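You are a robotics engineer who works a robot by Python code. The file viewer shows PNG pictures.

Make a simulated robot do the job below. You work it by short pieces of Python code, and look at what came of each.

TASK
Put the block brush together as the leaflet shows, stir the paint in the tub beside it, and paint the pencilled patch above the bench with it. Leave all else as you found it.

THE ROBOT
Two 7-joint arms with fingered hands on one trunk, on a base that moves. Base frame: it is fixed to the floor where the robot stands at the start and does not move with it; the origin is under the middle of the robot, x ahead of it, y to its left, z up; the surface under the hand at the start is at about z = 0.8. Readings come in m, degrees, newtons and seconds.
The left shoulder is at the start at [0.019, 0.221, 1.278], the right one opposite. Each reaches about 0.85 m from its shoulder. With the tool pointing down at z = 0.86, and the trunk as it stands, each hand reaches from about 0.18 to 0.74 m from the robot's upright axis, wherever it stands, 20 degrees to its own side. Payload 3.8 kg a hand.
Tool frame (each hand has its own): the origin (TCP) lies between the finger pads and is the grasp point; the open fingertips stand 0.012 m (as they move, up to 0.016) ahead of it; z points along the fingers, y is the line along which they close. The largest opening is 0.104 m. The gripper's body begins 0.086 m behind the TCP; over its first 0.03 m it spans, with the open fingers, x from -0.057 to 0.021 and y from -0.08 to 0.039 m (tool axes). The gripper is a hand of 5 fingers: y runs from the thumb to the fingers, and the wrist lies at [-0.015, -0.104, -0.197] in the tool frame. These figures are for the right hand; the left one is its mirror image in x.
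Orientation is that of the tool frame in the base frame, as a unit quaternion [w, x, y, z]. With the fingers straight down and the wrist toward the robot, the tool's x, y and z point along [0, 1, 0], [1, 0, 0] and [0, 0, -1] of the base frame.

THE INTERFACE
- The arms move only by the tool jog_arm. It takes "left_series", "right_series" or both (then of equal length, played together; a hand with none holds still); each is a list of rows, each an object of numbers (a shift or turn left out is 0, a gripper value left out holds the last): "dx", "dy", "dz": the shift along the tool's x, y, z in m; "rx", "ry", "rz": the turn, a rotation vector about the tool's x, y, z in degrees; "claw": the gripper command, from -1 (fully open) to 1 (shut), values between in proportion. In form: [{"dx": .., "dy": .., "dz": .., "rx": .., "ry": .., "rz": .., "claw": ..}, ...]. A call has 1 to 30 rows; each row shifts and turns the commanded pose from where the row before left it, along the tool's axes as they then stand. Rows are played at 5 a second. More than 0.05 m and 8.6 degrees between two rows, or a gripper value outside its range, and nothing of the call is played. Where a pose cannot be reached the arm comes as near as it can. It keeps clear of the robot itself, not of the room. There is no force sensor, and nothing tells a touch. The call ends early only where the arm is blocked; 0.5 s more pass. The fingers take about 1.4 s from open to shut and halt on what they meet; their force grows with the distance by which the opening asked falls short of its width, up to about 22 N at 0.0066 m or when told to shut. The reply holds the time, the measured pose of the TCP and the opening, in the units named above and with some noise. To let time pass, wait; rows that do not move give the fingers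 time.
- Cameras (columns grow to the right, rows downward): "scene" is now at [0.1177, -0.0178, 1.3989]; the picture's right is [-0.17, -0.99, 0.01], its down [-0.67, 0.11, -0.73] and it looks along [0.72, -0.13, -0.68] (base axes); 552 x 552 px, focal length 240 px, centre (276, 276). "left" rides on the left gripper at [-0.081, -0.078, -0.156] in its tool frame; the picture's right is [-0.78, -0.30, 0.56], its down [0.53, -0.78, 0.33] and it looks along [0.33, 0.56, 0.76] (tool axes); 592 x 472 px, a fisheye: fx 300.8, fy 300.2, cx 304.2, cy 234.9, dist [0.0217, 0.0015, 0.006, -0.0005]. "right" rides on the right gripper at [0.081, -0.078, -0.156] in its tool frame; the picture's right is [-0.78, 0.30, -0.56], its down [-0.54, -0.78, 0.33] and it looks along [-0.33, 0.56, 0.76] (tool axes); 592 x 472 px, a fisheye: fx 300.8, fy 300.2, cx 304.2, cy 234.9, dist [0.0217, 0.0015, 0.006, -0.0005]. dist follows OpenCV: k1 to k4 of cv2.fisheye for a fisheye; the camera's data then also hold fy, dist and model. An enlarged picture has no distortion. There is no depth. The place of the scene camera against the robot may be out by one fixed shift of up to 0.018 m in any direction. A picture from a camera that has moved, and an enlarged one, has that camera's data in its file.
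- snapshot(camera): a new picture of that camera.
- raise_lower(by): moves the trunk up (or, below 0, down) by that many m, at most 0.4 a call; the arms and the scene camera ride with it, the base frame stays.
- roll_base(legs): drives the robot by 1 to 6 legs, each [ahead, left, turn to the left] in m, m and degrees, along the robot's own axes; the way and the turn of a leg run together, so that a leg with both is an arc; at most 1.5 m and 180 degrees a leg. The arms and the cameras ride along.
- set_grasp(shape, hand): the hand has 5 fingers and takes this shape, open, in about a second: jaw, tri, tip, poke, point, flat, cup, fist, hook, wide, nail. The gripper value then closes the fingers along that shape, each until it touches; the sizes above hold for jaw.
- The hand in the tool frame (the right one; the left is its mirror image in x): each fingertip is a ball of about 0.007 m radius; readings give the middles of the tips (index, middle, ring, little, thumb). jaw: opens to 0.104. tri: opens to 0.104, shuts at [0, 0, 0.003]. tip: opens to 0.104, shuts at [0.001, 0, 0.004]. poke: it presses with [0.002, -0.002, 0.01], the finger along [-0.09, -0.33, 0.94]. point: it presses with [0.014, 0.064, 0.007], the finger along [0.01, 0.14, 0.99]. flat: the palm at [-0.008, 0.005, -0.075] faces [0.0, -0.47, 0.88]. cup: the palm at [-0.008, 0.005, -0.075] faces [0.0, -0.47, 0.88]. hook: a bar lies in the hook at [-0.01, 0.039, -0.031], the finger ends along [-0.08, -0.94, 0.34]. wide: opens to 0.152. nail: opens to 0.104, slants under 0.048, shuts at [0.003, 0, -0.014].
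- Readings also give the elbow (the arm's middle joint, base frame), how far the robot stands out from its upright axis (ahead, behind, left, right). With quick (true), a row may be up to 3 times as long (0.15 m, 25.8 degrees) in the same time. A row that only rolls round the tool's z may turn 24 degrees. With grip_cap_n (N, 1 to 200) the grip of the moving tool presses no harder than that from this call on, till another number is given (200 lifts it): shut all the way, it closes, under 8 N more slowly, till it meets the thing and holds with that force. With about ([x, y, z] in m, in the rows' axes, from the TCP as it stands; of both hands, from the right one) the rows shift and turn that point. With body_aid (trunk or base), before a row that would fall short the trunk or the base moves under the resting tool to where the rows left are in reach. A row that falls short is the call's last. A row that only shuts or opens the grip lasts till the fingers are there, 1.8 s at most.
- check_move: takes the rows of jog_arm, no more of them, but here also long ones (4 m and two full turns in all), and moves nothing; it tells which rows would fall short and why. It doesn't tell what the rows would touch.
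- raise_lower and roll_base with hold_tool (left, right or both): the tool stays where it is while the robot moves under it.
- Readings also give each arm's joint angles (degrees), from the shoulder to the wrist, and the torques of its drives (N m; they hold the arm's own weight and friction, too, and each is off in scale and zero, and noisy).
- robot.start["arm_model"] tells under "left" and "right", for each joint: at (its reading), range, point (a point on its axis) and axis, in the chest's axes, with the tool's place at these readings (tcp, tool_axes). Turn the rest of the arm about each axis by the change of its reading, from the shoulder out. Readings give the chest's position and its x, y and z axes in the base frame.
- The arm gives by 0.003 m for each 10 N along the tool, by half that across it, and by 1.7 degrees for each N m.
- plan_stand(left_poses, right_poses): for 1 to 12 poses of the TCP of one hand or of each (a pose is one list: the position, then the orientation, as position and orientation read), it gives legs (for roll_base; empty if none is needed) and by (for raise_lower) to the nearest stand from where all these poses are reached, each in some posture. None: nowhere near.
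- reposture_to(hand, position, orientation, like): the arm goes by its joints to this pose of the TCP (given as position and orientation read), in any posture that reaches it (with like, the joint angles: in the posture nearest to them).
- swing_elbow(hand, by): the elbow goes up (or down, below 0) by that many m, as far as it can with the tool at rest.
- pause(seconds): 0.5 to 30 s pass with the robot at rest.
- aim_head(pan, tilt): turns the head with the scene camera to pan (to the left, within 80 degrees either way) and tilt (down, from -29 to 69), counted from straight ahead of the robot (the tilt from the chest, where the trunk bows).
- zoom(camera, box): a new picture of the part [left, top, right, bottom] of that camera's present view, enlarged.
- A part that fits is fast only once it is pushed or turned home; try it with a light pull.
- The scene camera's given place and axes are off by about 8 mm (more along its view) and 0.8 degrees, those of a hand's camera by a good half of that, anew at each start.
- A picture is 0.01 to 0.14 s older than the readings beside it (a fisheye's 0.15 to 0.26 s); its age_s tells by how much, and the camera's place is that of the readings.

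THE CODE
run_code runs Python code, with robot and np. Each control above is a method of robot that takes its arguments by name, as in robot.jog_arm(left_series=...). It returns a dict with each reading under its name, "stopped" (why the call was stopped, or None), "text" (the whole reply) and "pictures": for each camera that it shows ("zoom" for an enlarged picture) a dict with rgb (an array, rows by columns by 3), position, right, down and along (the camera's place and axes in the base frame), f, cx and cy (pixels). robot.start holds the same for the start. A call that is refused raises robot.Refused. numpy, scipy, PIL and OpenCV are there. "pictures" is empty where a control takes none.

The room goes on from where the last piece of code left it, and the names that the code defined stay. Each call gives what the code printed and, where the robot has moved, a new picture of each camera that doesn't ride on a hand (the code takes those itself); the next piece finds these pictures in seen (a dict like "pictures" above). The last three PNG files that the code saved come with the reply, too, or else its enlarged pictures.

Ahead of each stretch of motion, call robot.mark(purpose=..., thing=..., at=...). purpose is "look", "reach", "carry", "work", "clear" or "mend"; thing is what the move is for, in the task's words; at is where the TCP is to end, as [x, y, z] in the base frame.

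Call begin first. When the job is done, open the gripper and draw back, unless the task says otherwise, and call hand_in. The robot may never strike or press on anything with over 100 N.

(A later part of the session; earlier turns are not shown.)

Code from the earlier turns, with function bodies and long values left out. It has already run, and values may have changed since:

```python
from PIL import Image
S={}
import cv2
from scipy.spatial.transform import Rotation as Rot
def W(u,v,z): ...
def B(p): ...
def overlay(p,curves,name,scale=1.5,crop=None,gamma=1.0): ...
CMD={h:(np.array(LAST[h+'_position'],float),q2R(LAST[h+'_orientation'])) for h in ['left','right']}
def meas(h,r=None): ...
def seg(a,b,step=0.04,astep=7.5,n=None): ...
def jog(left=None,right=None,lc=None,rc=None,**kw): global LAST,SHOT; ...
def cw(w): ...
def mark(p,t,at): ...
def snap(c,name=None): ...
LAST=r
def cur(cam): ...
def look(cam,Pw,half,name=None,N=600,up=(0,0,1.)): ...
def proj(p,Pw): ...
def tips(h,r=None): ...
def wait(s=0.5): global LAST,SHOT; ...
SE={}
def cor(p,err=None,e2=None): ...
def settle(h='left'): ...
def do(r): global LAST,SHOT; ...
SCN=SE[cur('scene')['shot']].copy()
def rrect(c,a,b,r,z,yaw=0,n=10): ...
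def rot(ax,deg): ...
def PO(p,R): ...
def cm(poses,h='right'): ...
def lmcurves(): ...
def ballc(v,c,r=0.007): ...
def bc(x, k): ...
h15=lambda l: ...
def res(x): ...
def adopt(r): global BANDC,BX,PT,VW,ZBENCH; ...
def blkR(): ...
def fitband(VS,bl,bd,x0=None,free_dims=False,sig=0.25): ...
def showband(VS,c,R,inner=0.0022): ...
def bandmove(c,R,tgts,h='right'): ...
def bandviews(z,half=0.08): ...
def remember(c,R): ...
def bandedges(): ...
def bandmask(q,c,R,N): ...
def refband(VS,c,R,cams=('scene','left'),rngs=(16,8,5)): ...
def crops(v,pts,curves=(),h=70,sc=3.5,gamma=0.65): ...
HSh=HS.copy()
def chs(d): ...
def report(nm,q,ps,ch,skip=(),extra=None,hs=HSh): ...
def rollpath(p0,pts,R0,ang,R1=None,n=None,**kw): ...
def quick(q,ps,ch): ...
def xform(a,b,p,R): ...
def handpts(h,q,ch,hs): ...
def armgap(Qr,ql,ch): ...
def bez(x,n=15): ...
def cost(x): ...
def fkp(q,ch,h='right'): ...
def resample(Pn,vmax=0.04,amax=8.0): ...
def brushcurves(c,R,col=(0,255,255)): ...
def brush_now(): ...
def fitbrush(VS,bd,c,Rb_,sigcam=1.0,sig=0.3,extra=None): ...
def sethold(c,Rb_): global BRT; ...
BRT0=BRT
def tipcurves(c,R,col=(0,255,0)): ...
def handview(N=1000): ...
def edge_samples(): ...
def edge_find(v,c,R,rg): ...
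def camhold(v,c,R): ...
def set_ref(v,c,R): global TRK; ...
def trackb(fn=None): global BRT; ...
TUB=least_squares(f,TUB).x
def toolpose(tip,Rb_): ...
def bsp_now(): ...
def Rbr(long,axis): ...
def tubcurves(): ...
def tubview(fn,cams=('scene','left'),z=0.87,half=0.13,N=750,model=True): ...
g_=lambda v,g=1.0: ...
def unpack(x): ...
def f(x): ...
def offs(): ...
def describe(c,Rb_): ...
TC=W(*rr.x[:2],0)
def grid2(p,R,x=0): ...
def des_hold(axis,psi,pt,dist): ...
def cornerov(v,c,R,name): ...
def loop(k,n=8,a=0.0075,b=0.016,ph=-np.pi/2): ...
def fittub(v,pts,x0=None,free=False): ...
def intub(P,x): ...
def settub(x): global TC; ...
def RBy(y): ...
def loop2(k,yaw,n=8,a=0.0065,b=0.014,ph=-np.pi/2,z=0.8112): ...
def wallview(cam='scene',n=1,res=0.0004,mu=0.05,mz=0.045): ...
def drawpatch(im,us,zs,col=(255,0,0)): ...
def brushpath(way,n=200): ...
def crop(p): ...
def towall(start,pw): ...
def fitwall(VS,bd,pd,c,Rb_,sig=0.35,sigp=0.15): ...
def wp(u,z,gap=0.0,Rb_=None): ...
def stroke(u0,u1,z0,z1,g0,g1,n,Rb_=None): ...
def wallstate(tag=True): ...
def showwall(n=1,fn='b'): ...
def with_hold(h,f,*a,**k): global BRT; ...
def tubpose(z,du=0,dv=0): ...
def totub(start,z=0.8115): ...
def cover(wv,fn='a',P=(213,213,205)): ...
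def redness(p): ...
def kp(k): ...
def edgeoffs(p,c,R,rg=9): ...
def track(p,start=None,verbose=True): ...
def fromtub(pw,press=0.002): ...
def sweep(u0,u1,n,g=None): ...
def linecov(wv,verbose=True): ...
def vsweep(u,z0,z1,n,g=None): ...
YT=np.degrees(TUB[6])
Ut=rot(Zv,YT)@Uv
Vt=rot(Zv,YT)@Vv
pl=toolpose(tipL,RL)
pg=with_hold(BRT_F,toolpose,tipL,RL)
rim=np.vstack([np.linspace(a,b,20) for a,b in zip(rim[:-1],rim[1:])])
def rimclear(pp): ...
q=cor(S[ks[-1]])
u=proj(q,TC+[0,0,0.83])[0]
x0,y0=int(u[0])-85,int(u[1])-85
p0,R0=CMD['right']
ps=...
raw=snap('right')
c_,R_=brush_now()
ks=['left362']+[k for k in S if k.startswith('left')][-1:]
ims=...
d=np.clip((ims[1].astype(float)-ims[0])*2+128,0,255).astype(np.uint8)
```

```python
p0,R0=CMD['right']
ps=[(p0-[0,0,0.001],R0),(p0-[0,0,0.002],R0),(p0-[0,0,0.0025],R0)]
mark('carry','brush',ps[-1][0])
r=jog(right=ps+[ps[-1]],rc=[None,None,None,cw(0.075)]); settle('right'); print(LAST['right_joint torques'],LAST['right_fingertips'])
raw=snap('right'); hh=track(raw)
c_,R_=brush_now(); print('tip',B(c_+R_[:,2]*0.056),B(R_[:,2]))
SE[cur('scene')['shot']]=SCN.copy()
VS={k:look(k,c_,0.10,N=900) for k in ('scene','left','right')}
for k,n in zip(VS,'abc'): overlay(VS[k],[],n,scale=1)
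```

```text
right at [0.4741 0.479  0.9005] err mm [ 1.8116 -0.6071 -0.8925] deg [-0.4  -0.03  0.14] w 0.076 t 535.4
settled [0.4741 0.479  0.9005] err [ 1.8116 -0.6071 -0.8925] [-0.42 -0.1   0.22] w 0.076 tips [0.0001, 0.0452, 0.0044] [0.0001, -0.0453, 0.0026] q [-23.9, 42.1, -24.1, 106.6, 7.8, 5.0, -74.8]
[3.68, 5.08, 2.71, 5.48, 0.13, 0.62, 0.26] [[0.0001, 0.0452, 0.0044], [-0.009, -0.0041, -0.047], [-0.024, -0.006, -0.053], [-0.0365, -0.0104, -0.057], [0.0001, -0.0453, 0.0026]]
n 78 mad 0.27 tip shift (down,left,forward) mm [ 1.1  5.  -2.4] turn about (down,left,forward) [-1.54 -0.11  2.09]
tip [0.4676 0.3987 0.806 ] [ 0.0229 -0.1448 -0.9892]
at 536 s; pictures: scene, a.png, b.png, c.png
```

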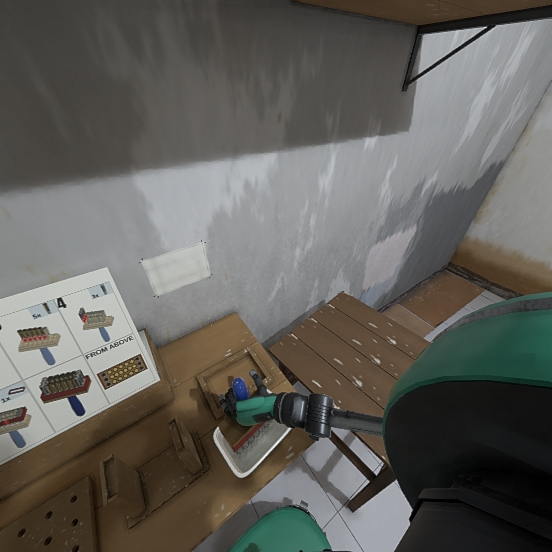

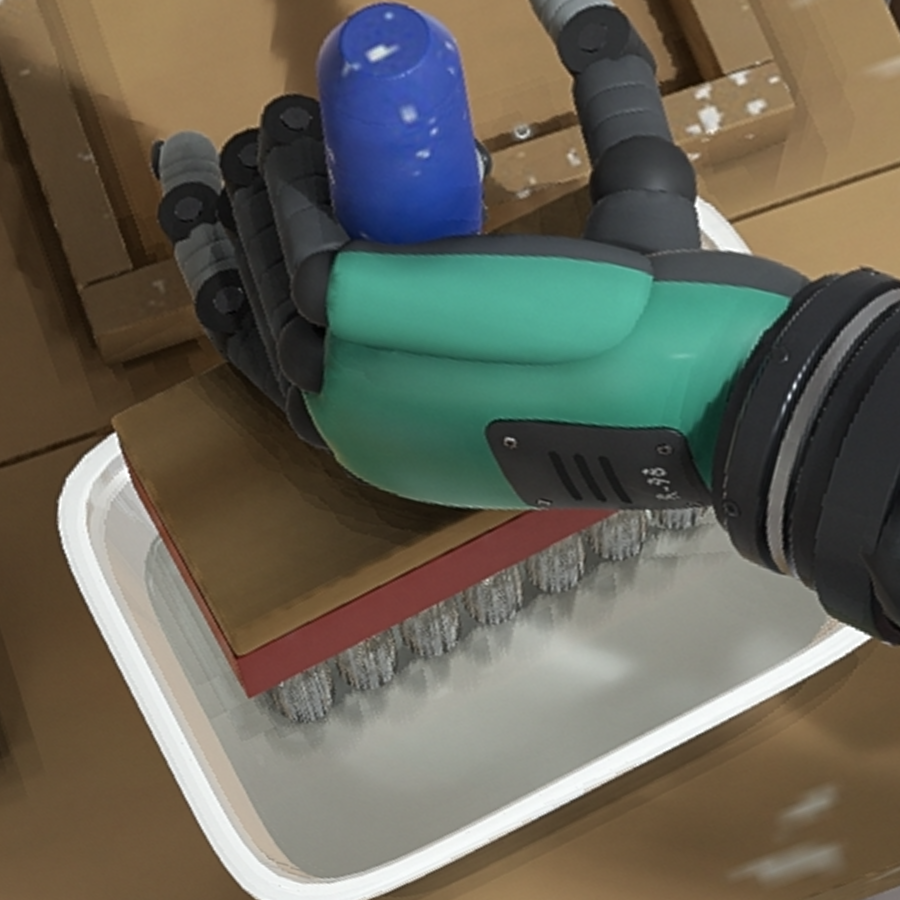

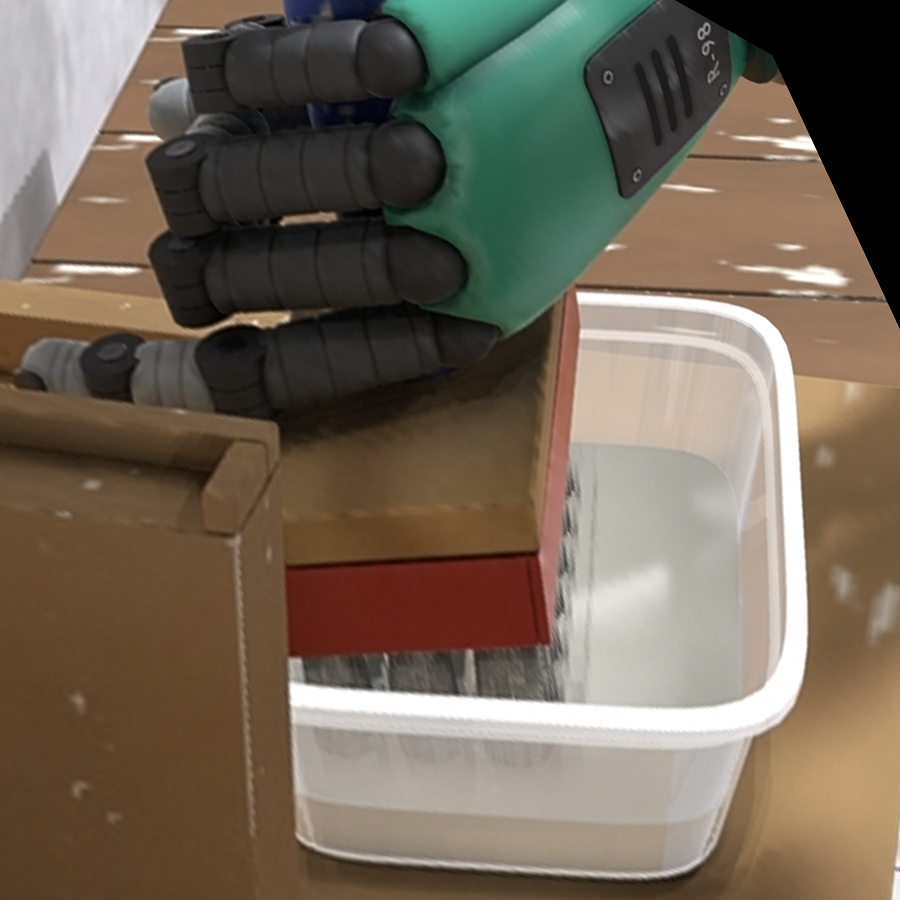

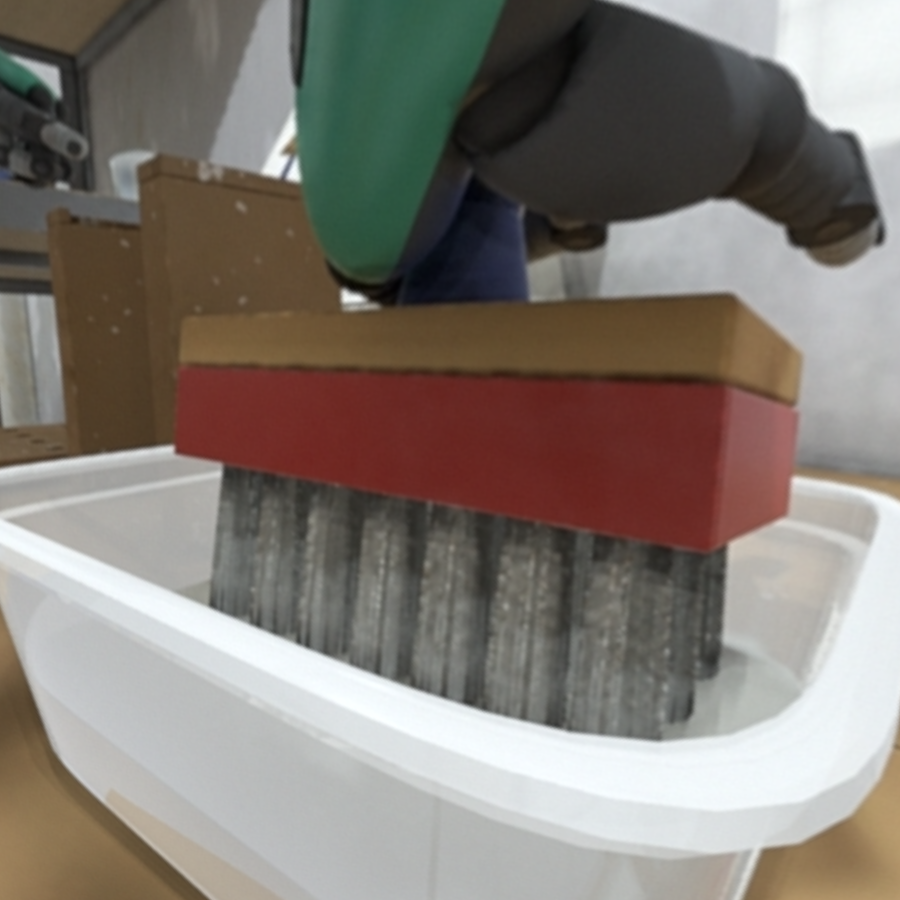

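```python
mark('carry','brush',meas('right')[0])
r=do(robot.set_grasp(shape='jaw',hand='right'))
settle('right'); print(LAST['right_fingertips'],LAST['right_joint torques'])
SE[cur('scene')['shot']]=SCN.copy()
VS={k:look(k,c_,0.11,N=1100) for k in ('scene','left','right')}
for k,n in zip(VS,'abc'): cornerov(VS[k],c_,R_,n)
```

```text
settled [0.4737 0.4798 0.9003] err [ 1.3829  0.2092 -1.0925] [-0.06 -0.02  0.09] w 0.0972 tips [0.0063, 0.0579, 0.0031] [-0.0003, -0.0593, 0.0014] q [-24.2, 41.5, -23.9, 106.3, 7.5, 5.4, -75.2]
[[0.0063, 0.0579, 0.0031], [-0.0099, 0.0586, 0.0036], [-0.0286, 0.059, -0.0002], [-0.0429, 0.0549, -0.0183], [-0.0003, -0.0593, 0.0014]] [4.5, 4.87, 4.34, 6.29, 0.11, 0.96, 0.21]
at 542 s; pictures: scene, a.png, b.png, c.png
```

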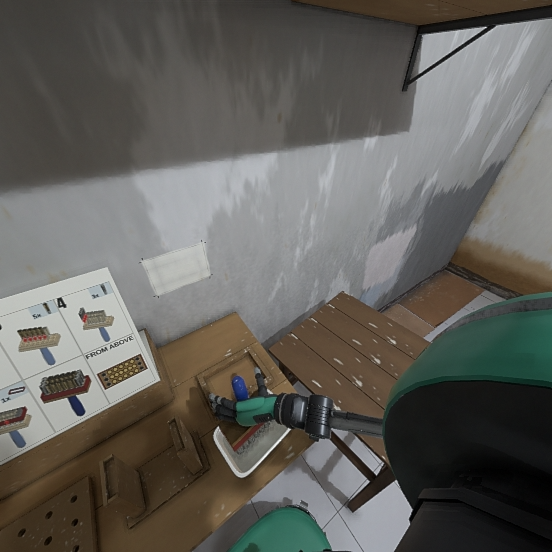

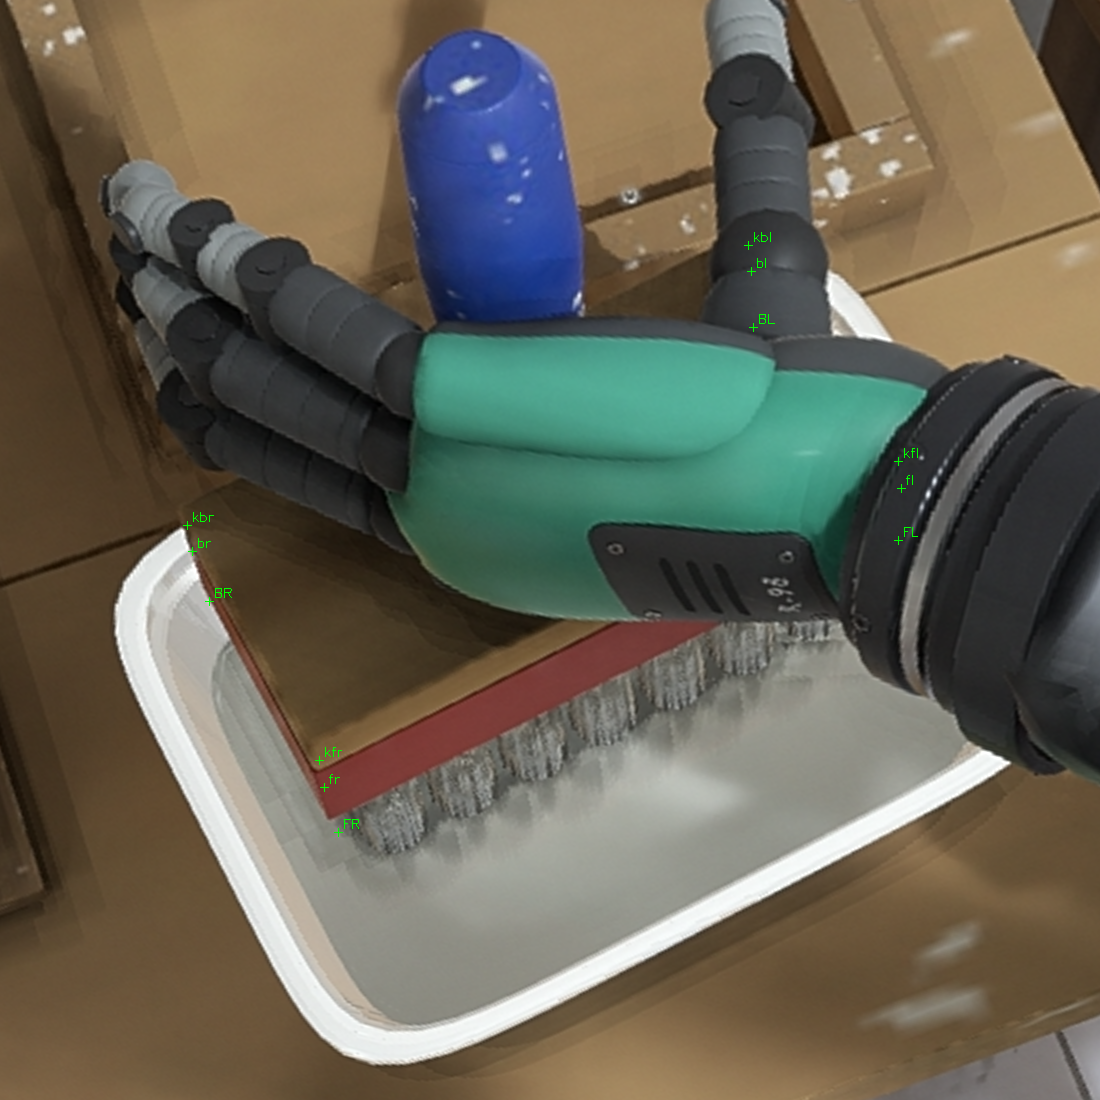

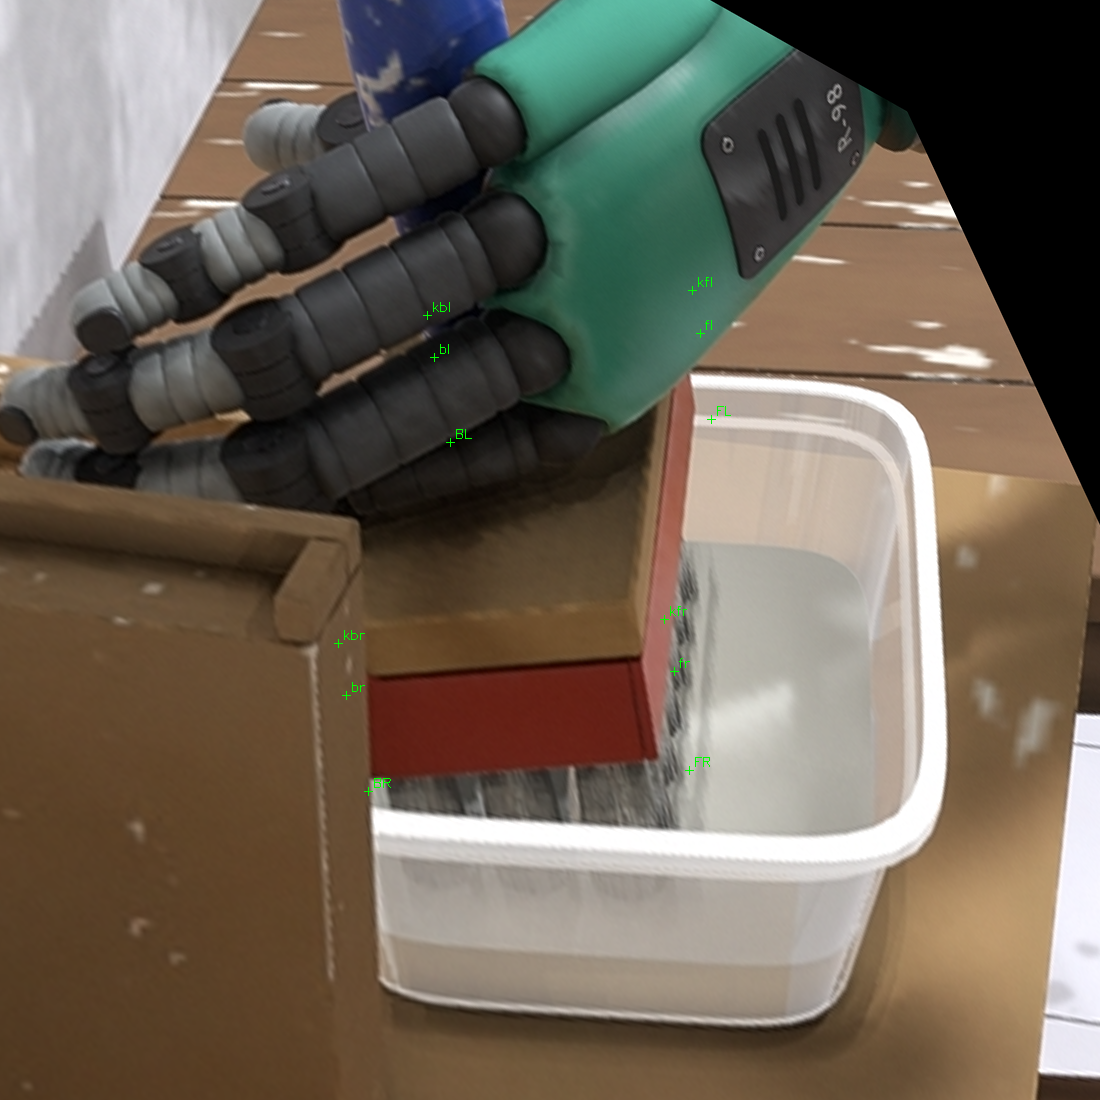

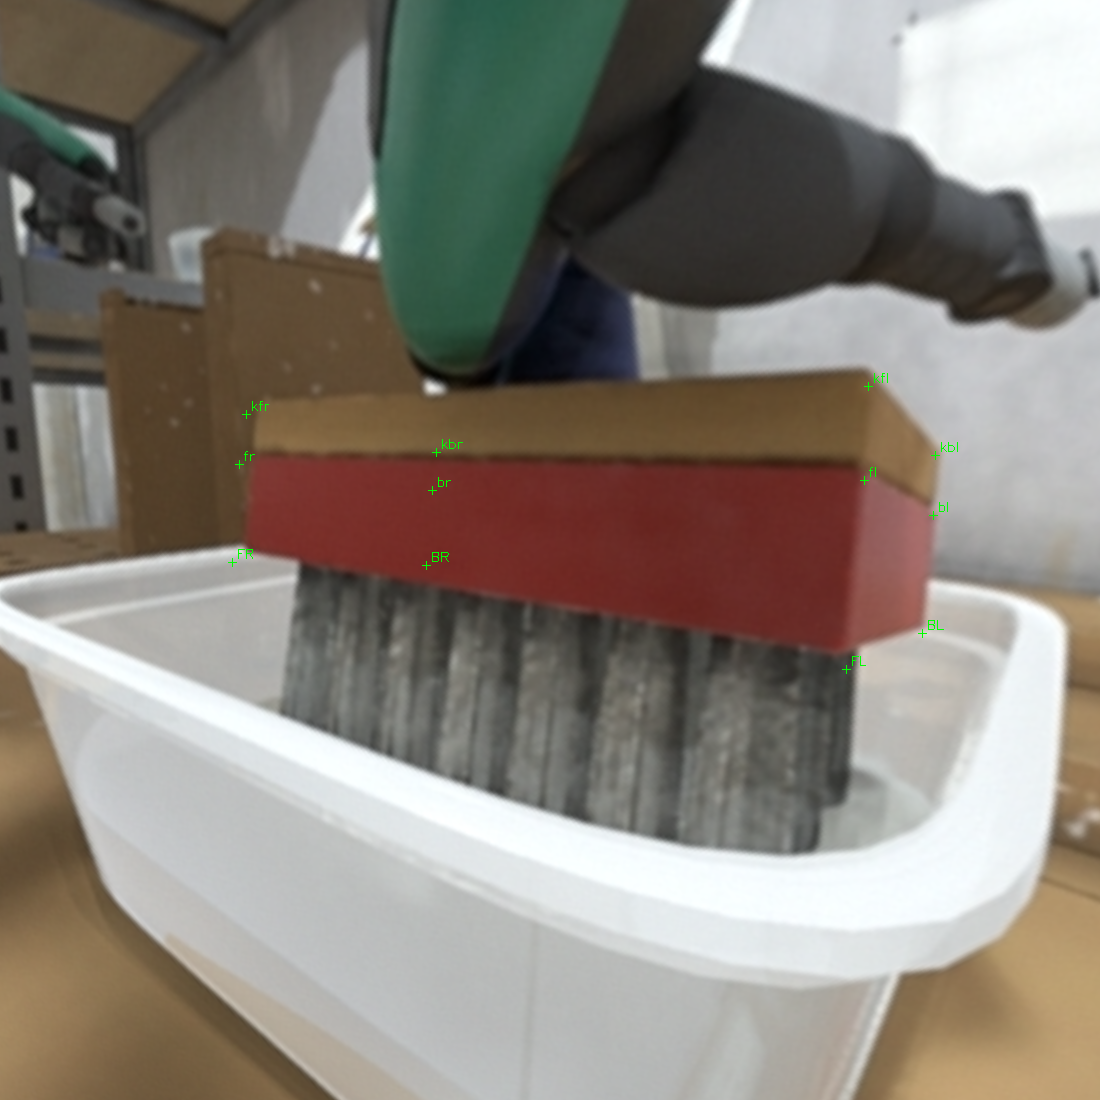

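```python
bd={'scene':{'kbr':(178,505),'fr':(316,772),'FR':(331,820)},
    'left':{'FR':(657,759),'fr':(642,656),'kfr':(632,603)},
    'right':{'kfr':(257,403),'fr':(252,456),'FR':(244,549),'kfl':(868,367),'fl':(861,466),'FL':(843,652),'BL':(925,621),'bl':(935,507),'kbl':(940,452)}}
c6,R6=fitbrush(VS,bd,c_,R_,sigcam=0.6,sig=0.4)
print([B(R6[:,i]).round(3) for i in range(3)],'tip',B(c6+R6[:,2]*0.056))
for k,n in zip(VS,'abc'): overlay(VS[k],brushcurves(c6,R6)+tubcurves()[:1],n,scale=0.8)
p,R=meas('right')
for t in tips('right'): print((R6.T@(t-c6)*1e3).round(1))
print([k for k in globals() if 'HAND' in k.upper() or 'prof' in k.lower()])
```

```text
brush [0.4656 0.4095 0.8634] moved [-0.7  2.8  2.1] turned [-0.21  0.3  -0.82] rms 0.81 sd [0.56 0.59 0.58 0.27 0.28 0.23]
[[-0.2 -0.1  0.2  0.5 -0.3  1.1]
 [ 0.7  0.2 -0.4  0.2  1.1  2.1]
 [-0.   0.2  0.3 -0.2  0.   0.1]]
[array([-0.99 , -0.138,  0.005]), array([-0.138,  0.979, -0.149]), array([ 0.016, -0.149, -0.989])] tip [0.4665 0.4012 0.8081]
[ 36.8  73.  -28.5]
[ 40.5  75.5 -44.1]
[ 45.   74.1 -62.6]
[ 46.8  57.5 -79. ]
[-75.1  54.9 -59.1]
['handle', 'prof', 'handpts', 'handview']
at 542 s; pictures: a.png, b.png, c.png
```

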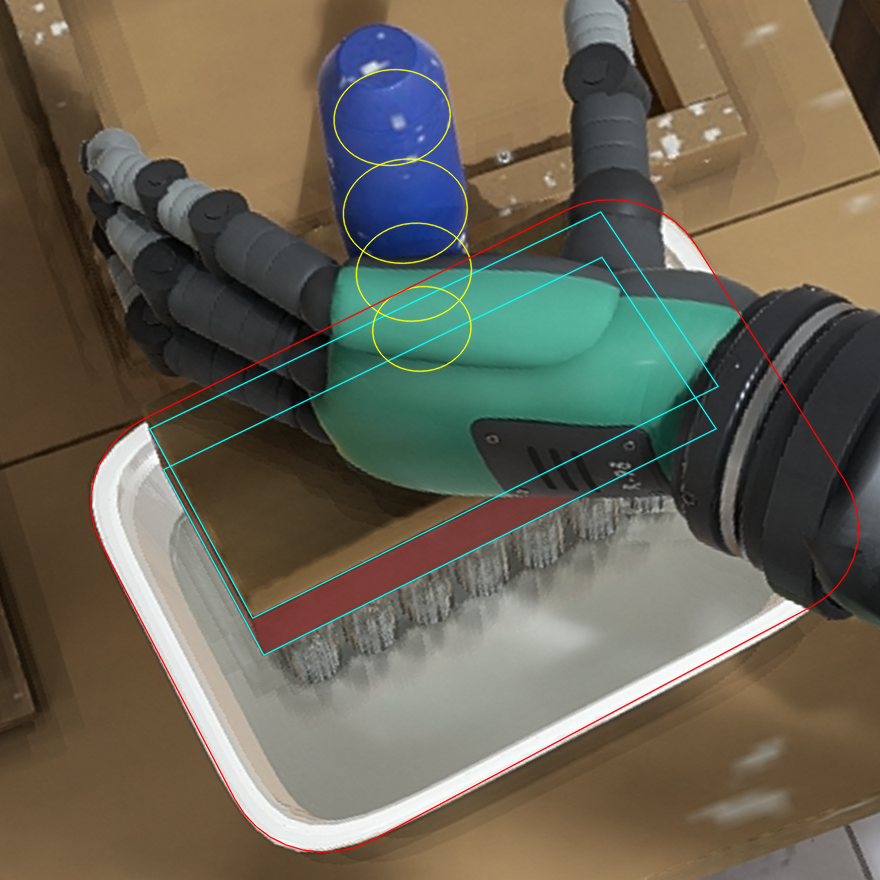

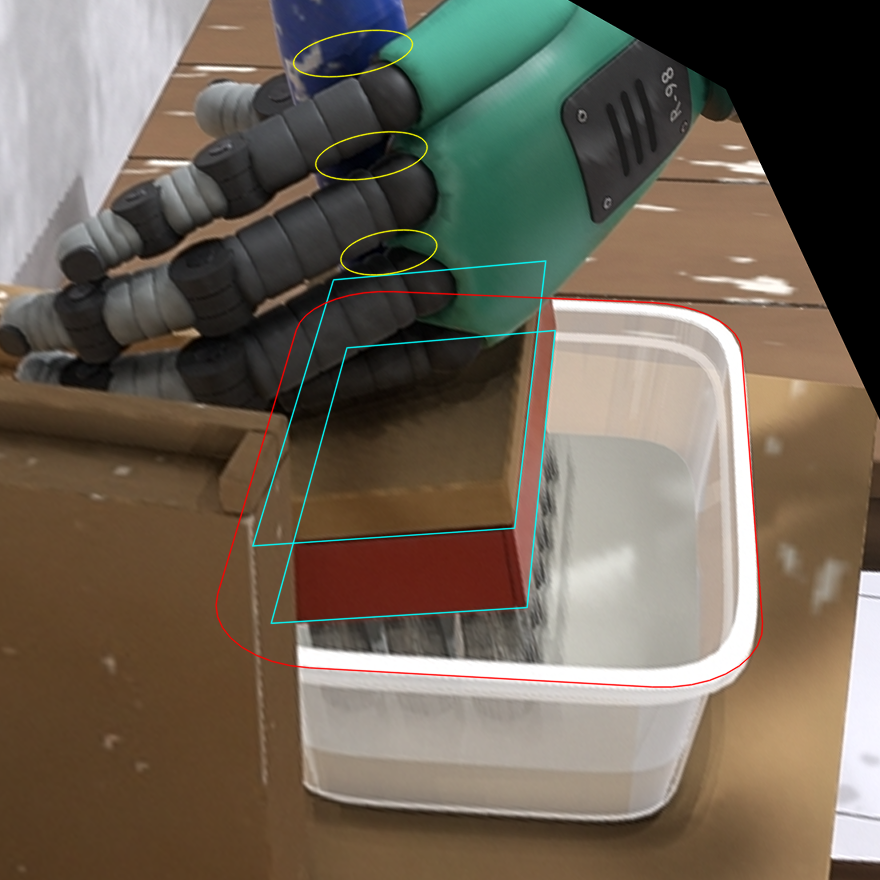

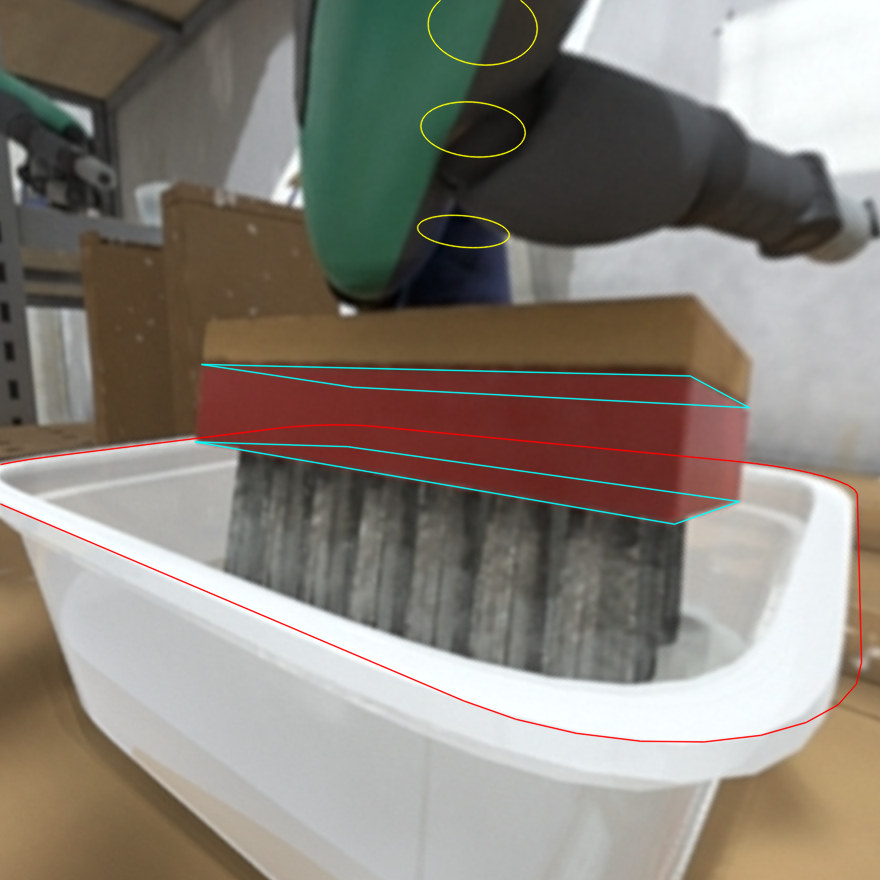

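```python
BRT_F=(BRT0[0]+[0,0,0.002],BRT0[1])
Rg=R6@BRT_F[1].T; pg=(c6-Rg@BRT_F[0],Rg)
OFG=W(-0.001,0,0.0005)
p0=CMD['right']; pgc=(pg[0]+OFG,Rg)
ps=[]
for s,sr,lift in ((0.03,0.12,0.005),(0.17,0.32,0.007),(0.42,0.56,0.006),(0.68,0.78,0.004),(0.88,0.93,0.001),(1,1,0)):
    Ri=p0[1]@Rot.from_rotvec(Rot.from_matrix(p0[1].T@Rg).as_rotvec()*sr).as_matrix()
    ps.append((p0[0]+(pgc[0]-p0[0])*s-R6[:,2]*lift,Ri))
OPEN=np.array([[0.006,0.059,0.003],[0.007,0.05,-0.035],[0.006,0.028,-0.078],[0,-0.06,0.002],[0.003,-0.045,-0.05],[-0.008,0.005,-0.075],[-0.043,0.0,-0.085]])
for pp in [p0]+ps: print(np.round((pp[0]+OPEN@pp[1].T-c6)@R6*1e3).astype(int).tolist())
print(cm(ps)[:30])
mark('reach','brush',pgc[0])
r=jog(right=ps,rc=[None,None,None,cw(0.07),cw(0.055),cw(0.044)],grip_cap_n=200); settle('right')
sethold(c6,R6)
SE[cur('scene')['shot']]=SCN.copy()
nk=c6-R6[:,2]*0.06
VS={k:look(k,nk,0.075,N=900) for k in ('scene','left','right')}
tp=tips('right')
for k,n in zip(VS,'abc'): overlay(VS[k],brushcurves(c6,R6)+[(t[None],(255,0,0)) for t in tp],n,scale=1)
for t in tp: print((R6.T@(t-c6)*1e3).round(1))
```

```text
[[39, 73, -30], [37, 34, -34], [23, -11, -43], [-74, 55, -60], [-52, 6, -59], [3, -10, -61], [6, -16, -97]]
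[[41, 69, -36], [37, 31, -41], [21, -14, -50], [-74, 55, -64], [-53, 5, -63], [1, -12, -68], [3, -18, -104]]
[[44, 57, -41], [38, 19, -46], [20, -25, -56], [-73, 49, -64], [-54, -2, -66], [-1, -22, -72], [0, -27, -109]]
[[49, 37, -44], [41, -1, -50], [20, -43, -59], [-69, 37, -61], [-53, -15, -65], [-2, -38, -75], [-4, -42, -111]]
[[54, 17, -46], [43, -20, -52], [20, -61, -61], [-64, 23, -58], [-52, -29, -63], [-2, -55, -76], [-6, -58, -112]]
[[58, 2, -46], [45, -35, -52], [20, -75, -61], [-61, 13, -54], [-50, -40, -60], [-2, -67, -75], [-7, -70, -111]]
[[60, -7, -46], [47, -43, -52], [20, -83, -62], [-59, 6, -53], [-49, -47, -59], [-2, -75, -75], [-7, -77, -111]]
every row is in reach
right fi
right at [0.465  0.4129 0.9146] err mm [ 0.7329 -2.0815 -1.3739] deg [-0.18 -0.05  0.01] w 0.0484 t 545.6
settled [0.465  0.4132 0.9146] err [ 0.7508 -1.7658 -1.3739] [-0.18 -0.05  0.01] w 0.0429 tips [0.0056, 0.028, 0.004] [-0.0001, -0.029, 0.0031] q [-22.8, 61.9, -35.5, 109.7, 17.0, 22.4, -63.9]
in tool [49.4 -0.7 13.7] axis [0.981 0.002 0.192] neck [-2.1 -0.8  3.6]
[ 28.5  -4.2 -44.8]
[ 29.8  -1.1 -61.4]
[ 30.7  -0.9 -78.8]
[ 31.4 -10.6 -95.4]
[-28.2   2.2 -50.7]
at 546 s; pictures: scene, a.png, b.png, c.png
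```

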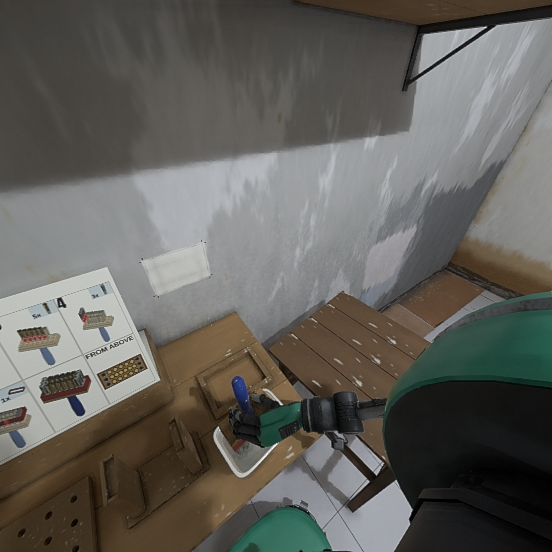

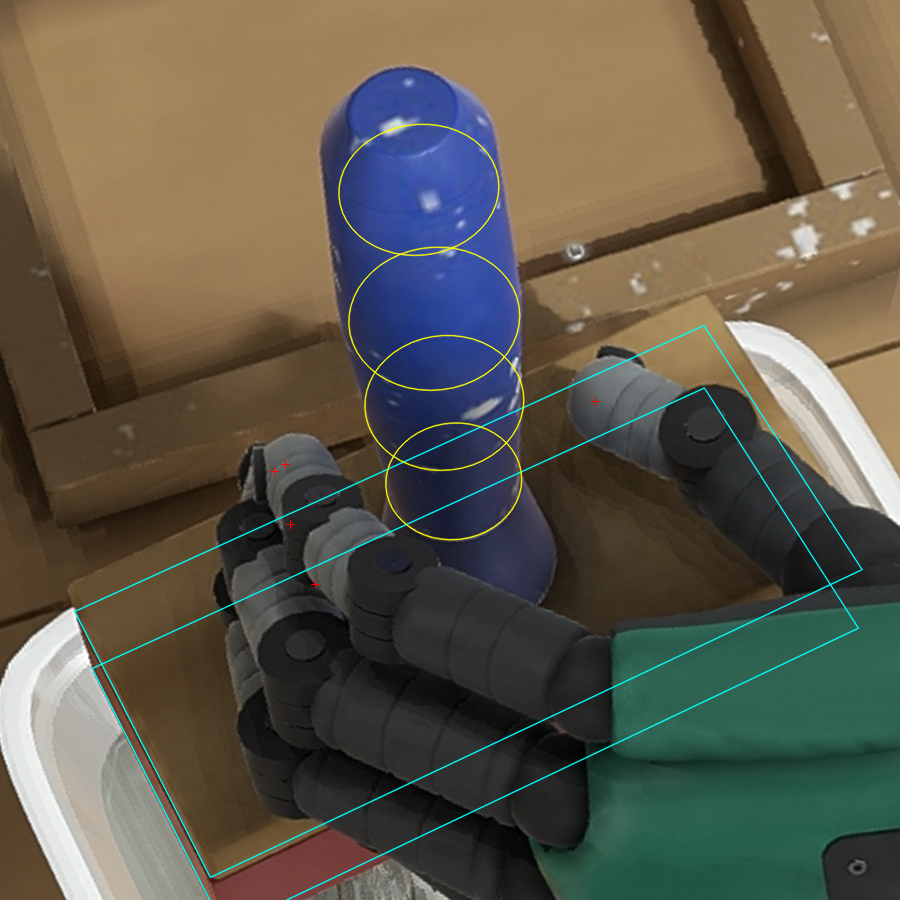

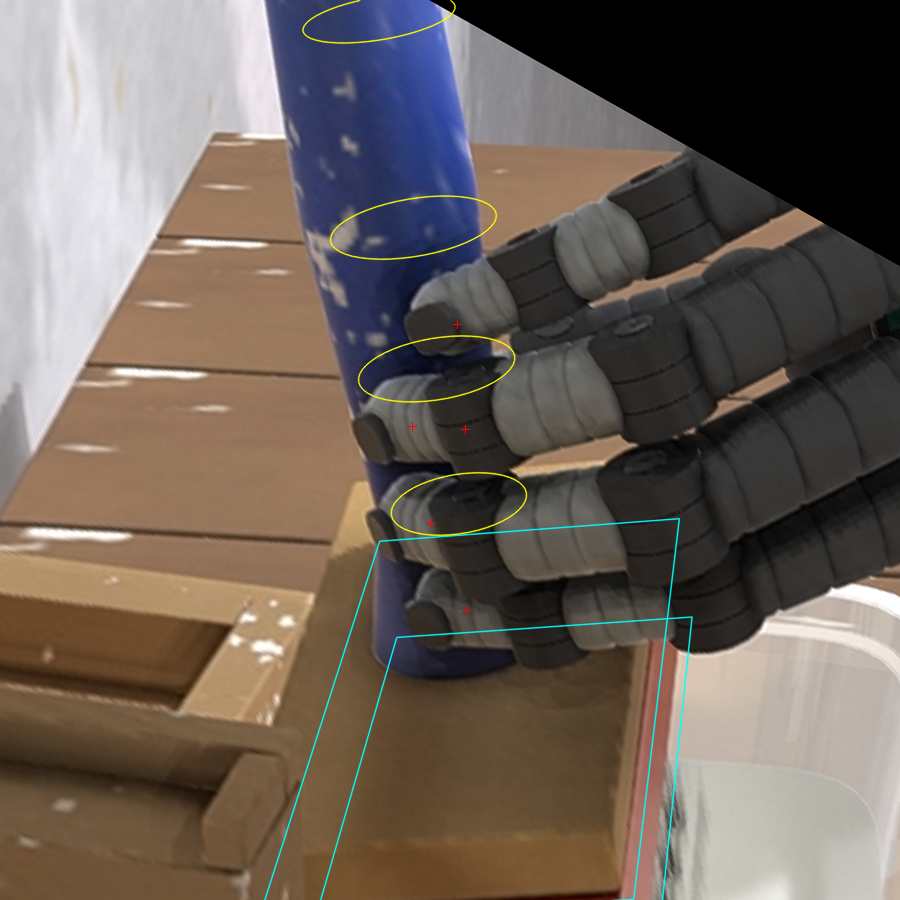

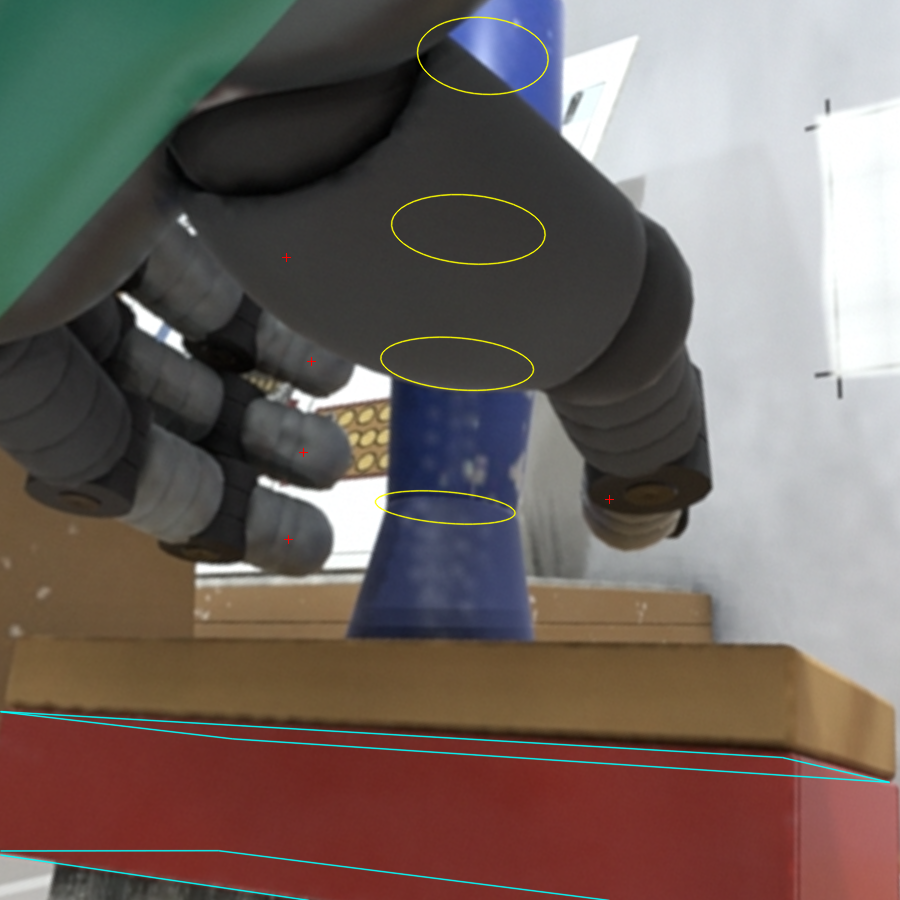

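```python
p0,R0=CMD['right']; p1=(p0+0.002*R6[:,1]-0.0012*R6[:,2],R0)
mark('reach','brush',p1[0])
r=jog(right=[p1,p1],rc=[cw(0.034),1]); settle('right'); print(LAST['right_fingertips'])
SE[cur('scene')['shot']]=SCN.copy()
VS={k:look(k,nk,0.075,N=900) for k in ('scene','left','right')}
tp=tips('right')
for k,n in zip(VS,'abc'): overlay(VS[k],brushcurves(c6,R6)+[(t[None],(255,0,0)) for t in tp],n,scale=1)
for t in tp: print((R6.T@(t-c6)*1e3).round(1))
```

```text
right at [0.4643 0.4164 0.9159] err mm [ 0.277  -0.6915 -0.9614] deg [-0.11 -0.41 -0.11] w 0.0144 t 548.0
settled [0.464  0.4163 0.916 ] err [ 0.0173 -0.8035 -0.8614] [-0.2  -0.31 -0.03] w 0.0144 tips [0.0061, 0.0142, 0.0045] [0.0006, -0.0187, 0.0041] q [-22.2, 61.9, -35.7, 109.7, 16.8, 21.9, -63.6]
[[0.0061, 0.0142, 0.0045], [-0.01, 0.0146, 0.0041], [-0.0271, 0.0163, 0.0004], [-0.0424, 0.0132, -0.0121], [0.0006, -0.0187, 0.0041]]
[ 15.4   0.7 -46.1]
[ 16.1   3.3 -61.9]
[ 17.9   2.8 -79.4]
[ 13.9  -6.1 -96.9]
[-17.2   4.9 -51.7]
at 549 s; pictures: scene, a.png, b.png, c.png
```

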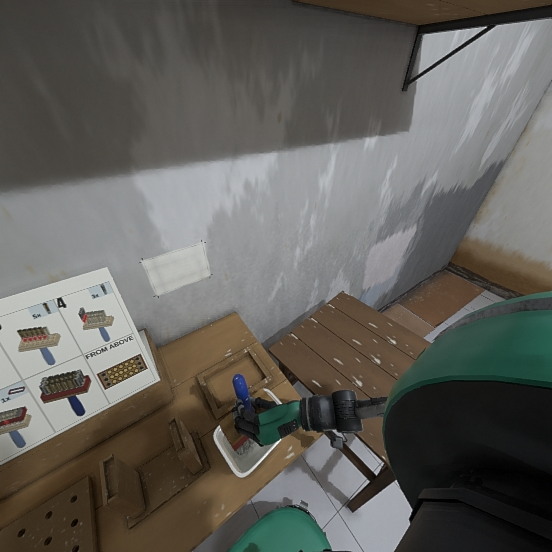

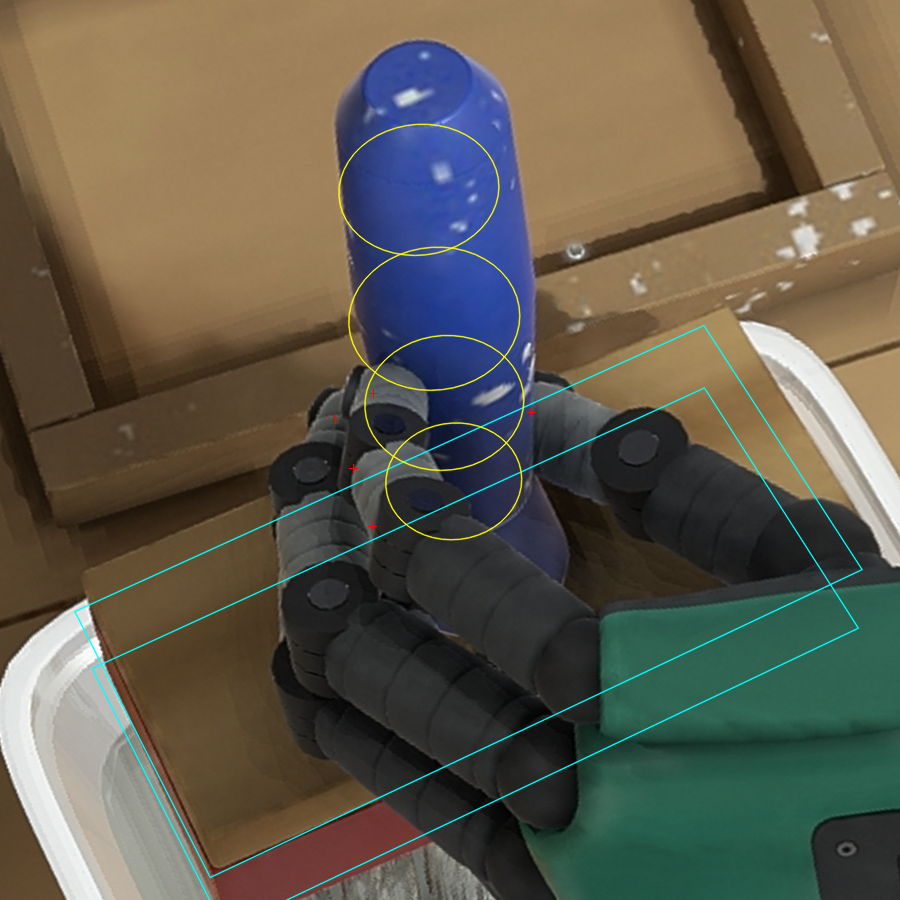

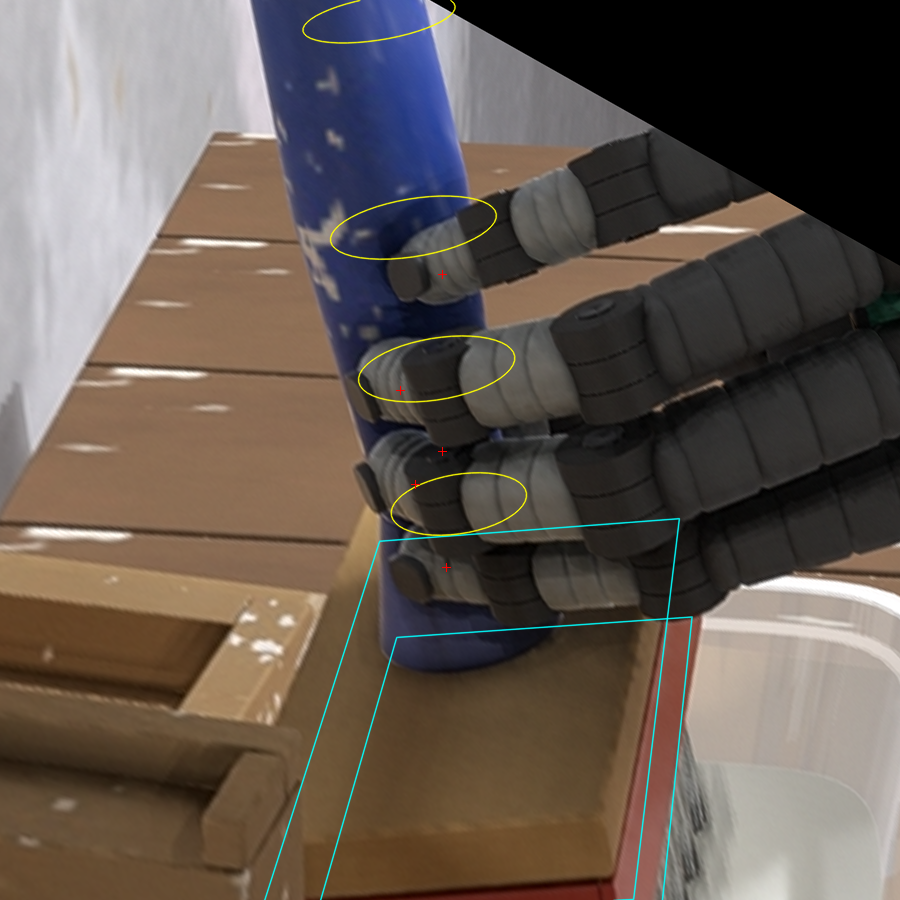

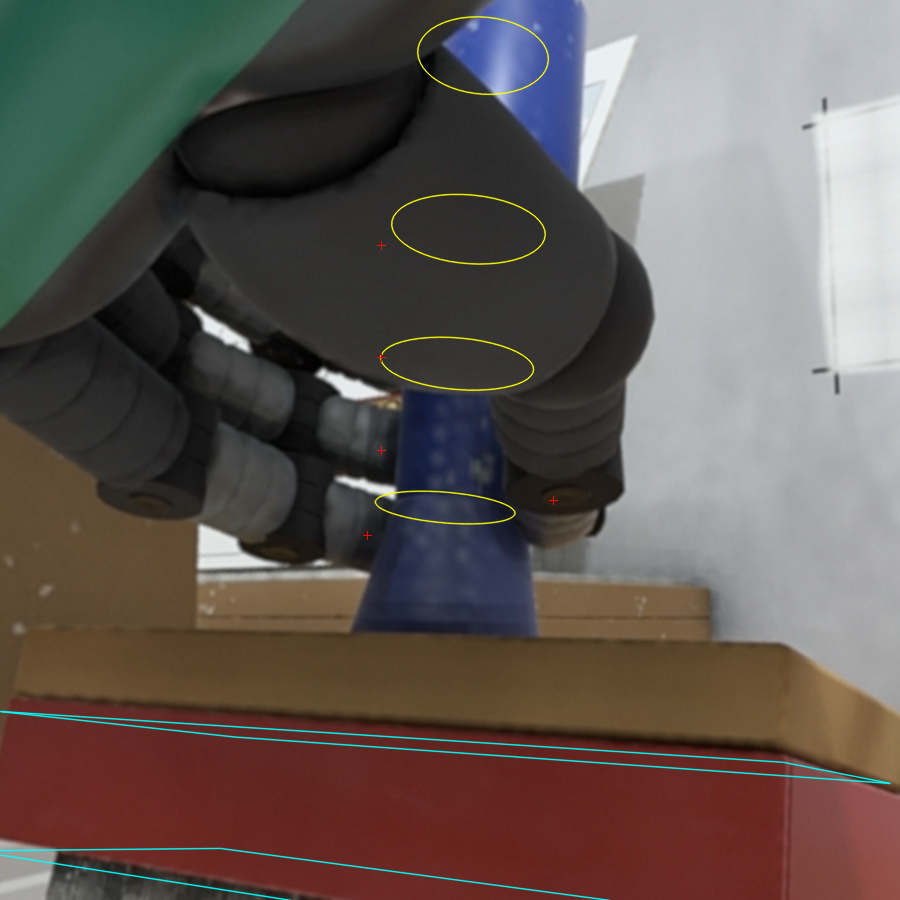

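```python
p,R=meas('right'); sethold(c6+0.002*Ut,rot(Ut,-1.0)@R6)
rawG=snap('right')
pu=toolpose(TC+[0,0,0.872],RBy(YT))
p0=CMD['right']; p1=(p0[0]+[0,0,0.004]-0.002*Vt,p0[1]); p2=(p0[0]+[0,0,0.014]-0.006*Vt,p0[1])
ps=[p1,p2]+seg(p2,pu,n=4)
mark('carry','brush',pu[0])
r=jog(right=ps); r=wait(6.0); settle('right'); print(LAST['right_fingertips'])
raw=snap('right')
c_,R_=brush_now()
SE[cur('scene')['shot']]=SCN.copy()
VS={k:look(k,c_-[0,0,0.01],0.11,N=1100) for k in ('scene','left','right')}
for k,n in zip(VS,'abc'): cornerov(VS[k],c_,R_,n)
```

```text
in tool [51.9 -2.7 11. ] axis [0.984 0.008 0.176] neck [ 0.2 -3.1  1.7]
right at [0.4658 0.3874 0.9812] err mm [0.3033 0.9215 0.2328] deg [-0.13  0.17 -0.17] w 0.0143 t 550.1
settled [0.4659 0.3877 0.9807] err [ 0.3212  1.2372 -0.2672] [-0.13  0.17 -0.17] w 0.0136 tips [0.0061, 0.0142, 0.0045] [-0.0006, -0.0174, 0.003] q [-43.2, 64.2, -18.5, 120.5, 21.0, 27.4, -76.8]
[[0.0061, 0.0142, 0.0045], [-0.011, 0.014, 0.0043], [-0.0281, 0.0157, -0.0006], [-0.0429, 0.0136, -0.0132], [-0.0006, -0.0174, 0.003]]
at 557 s; pictures: scene, a.png, b.png, c.png
```

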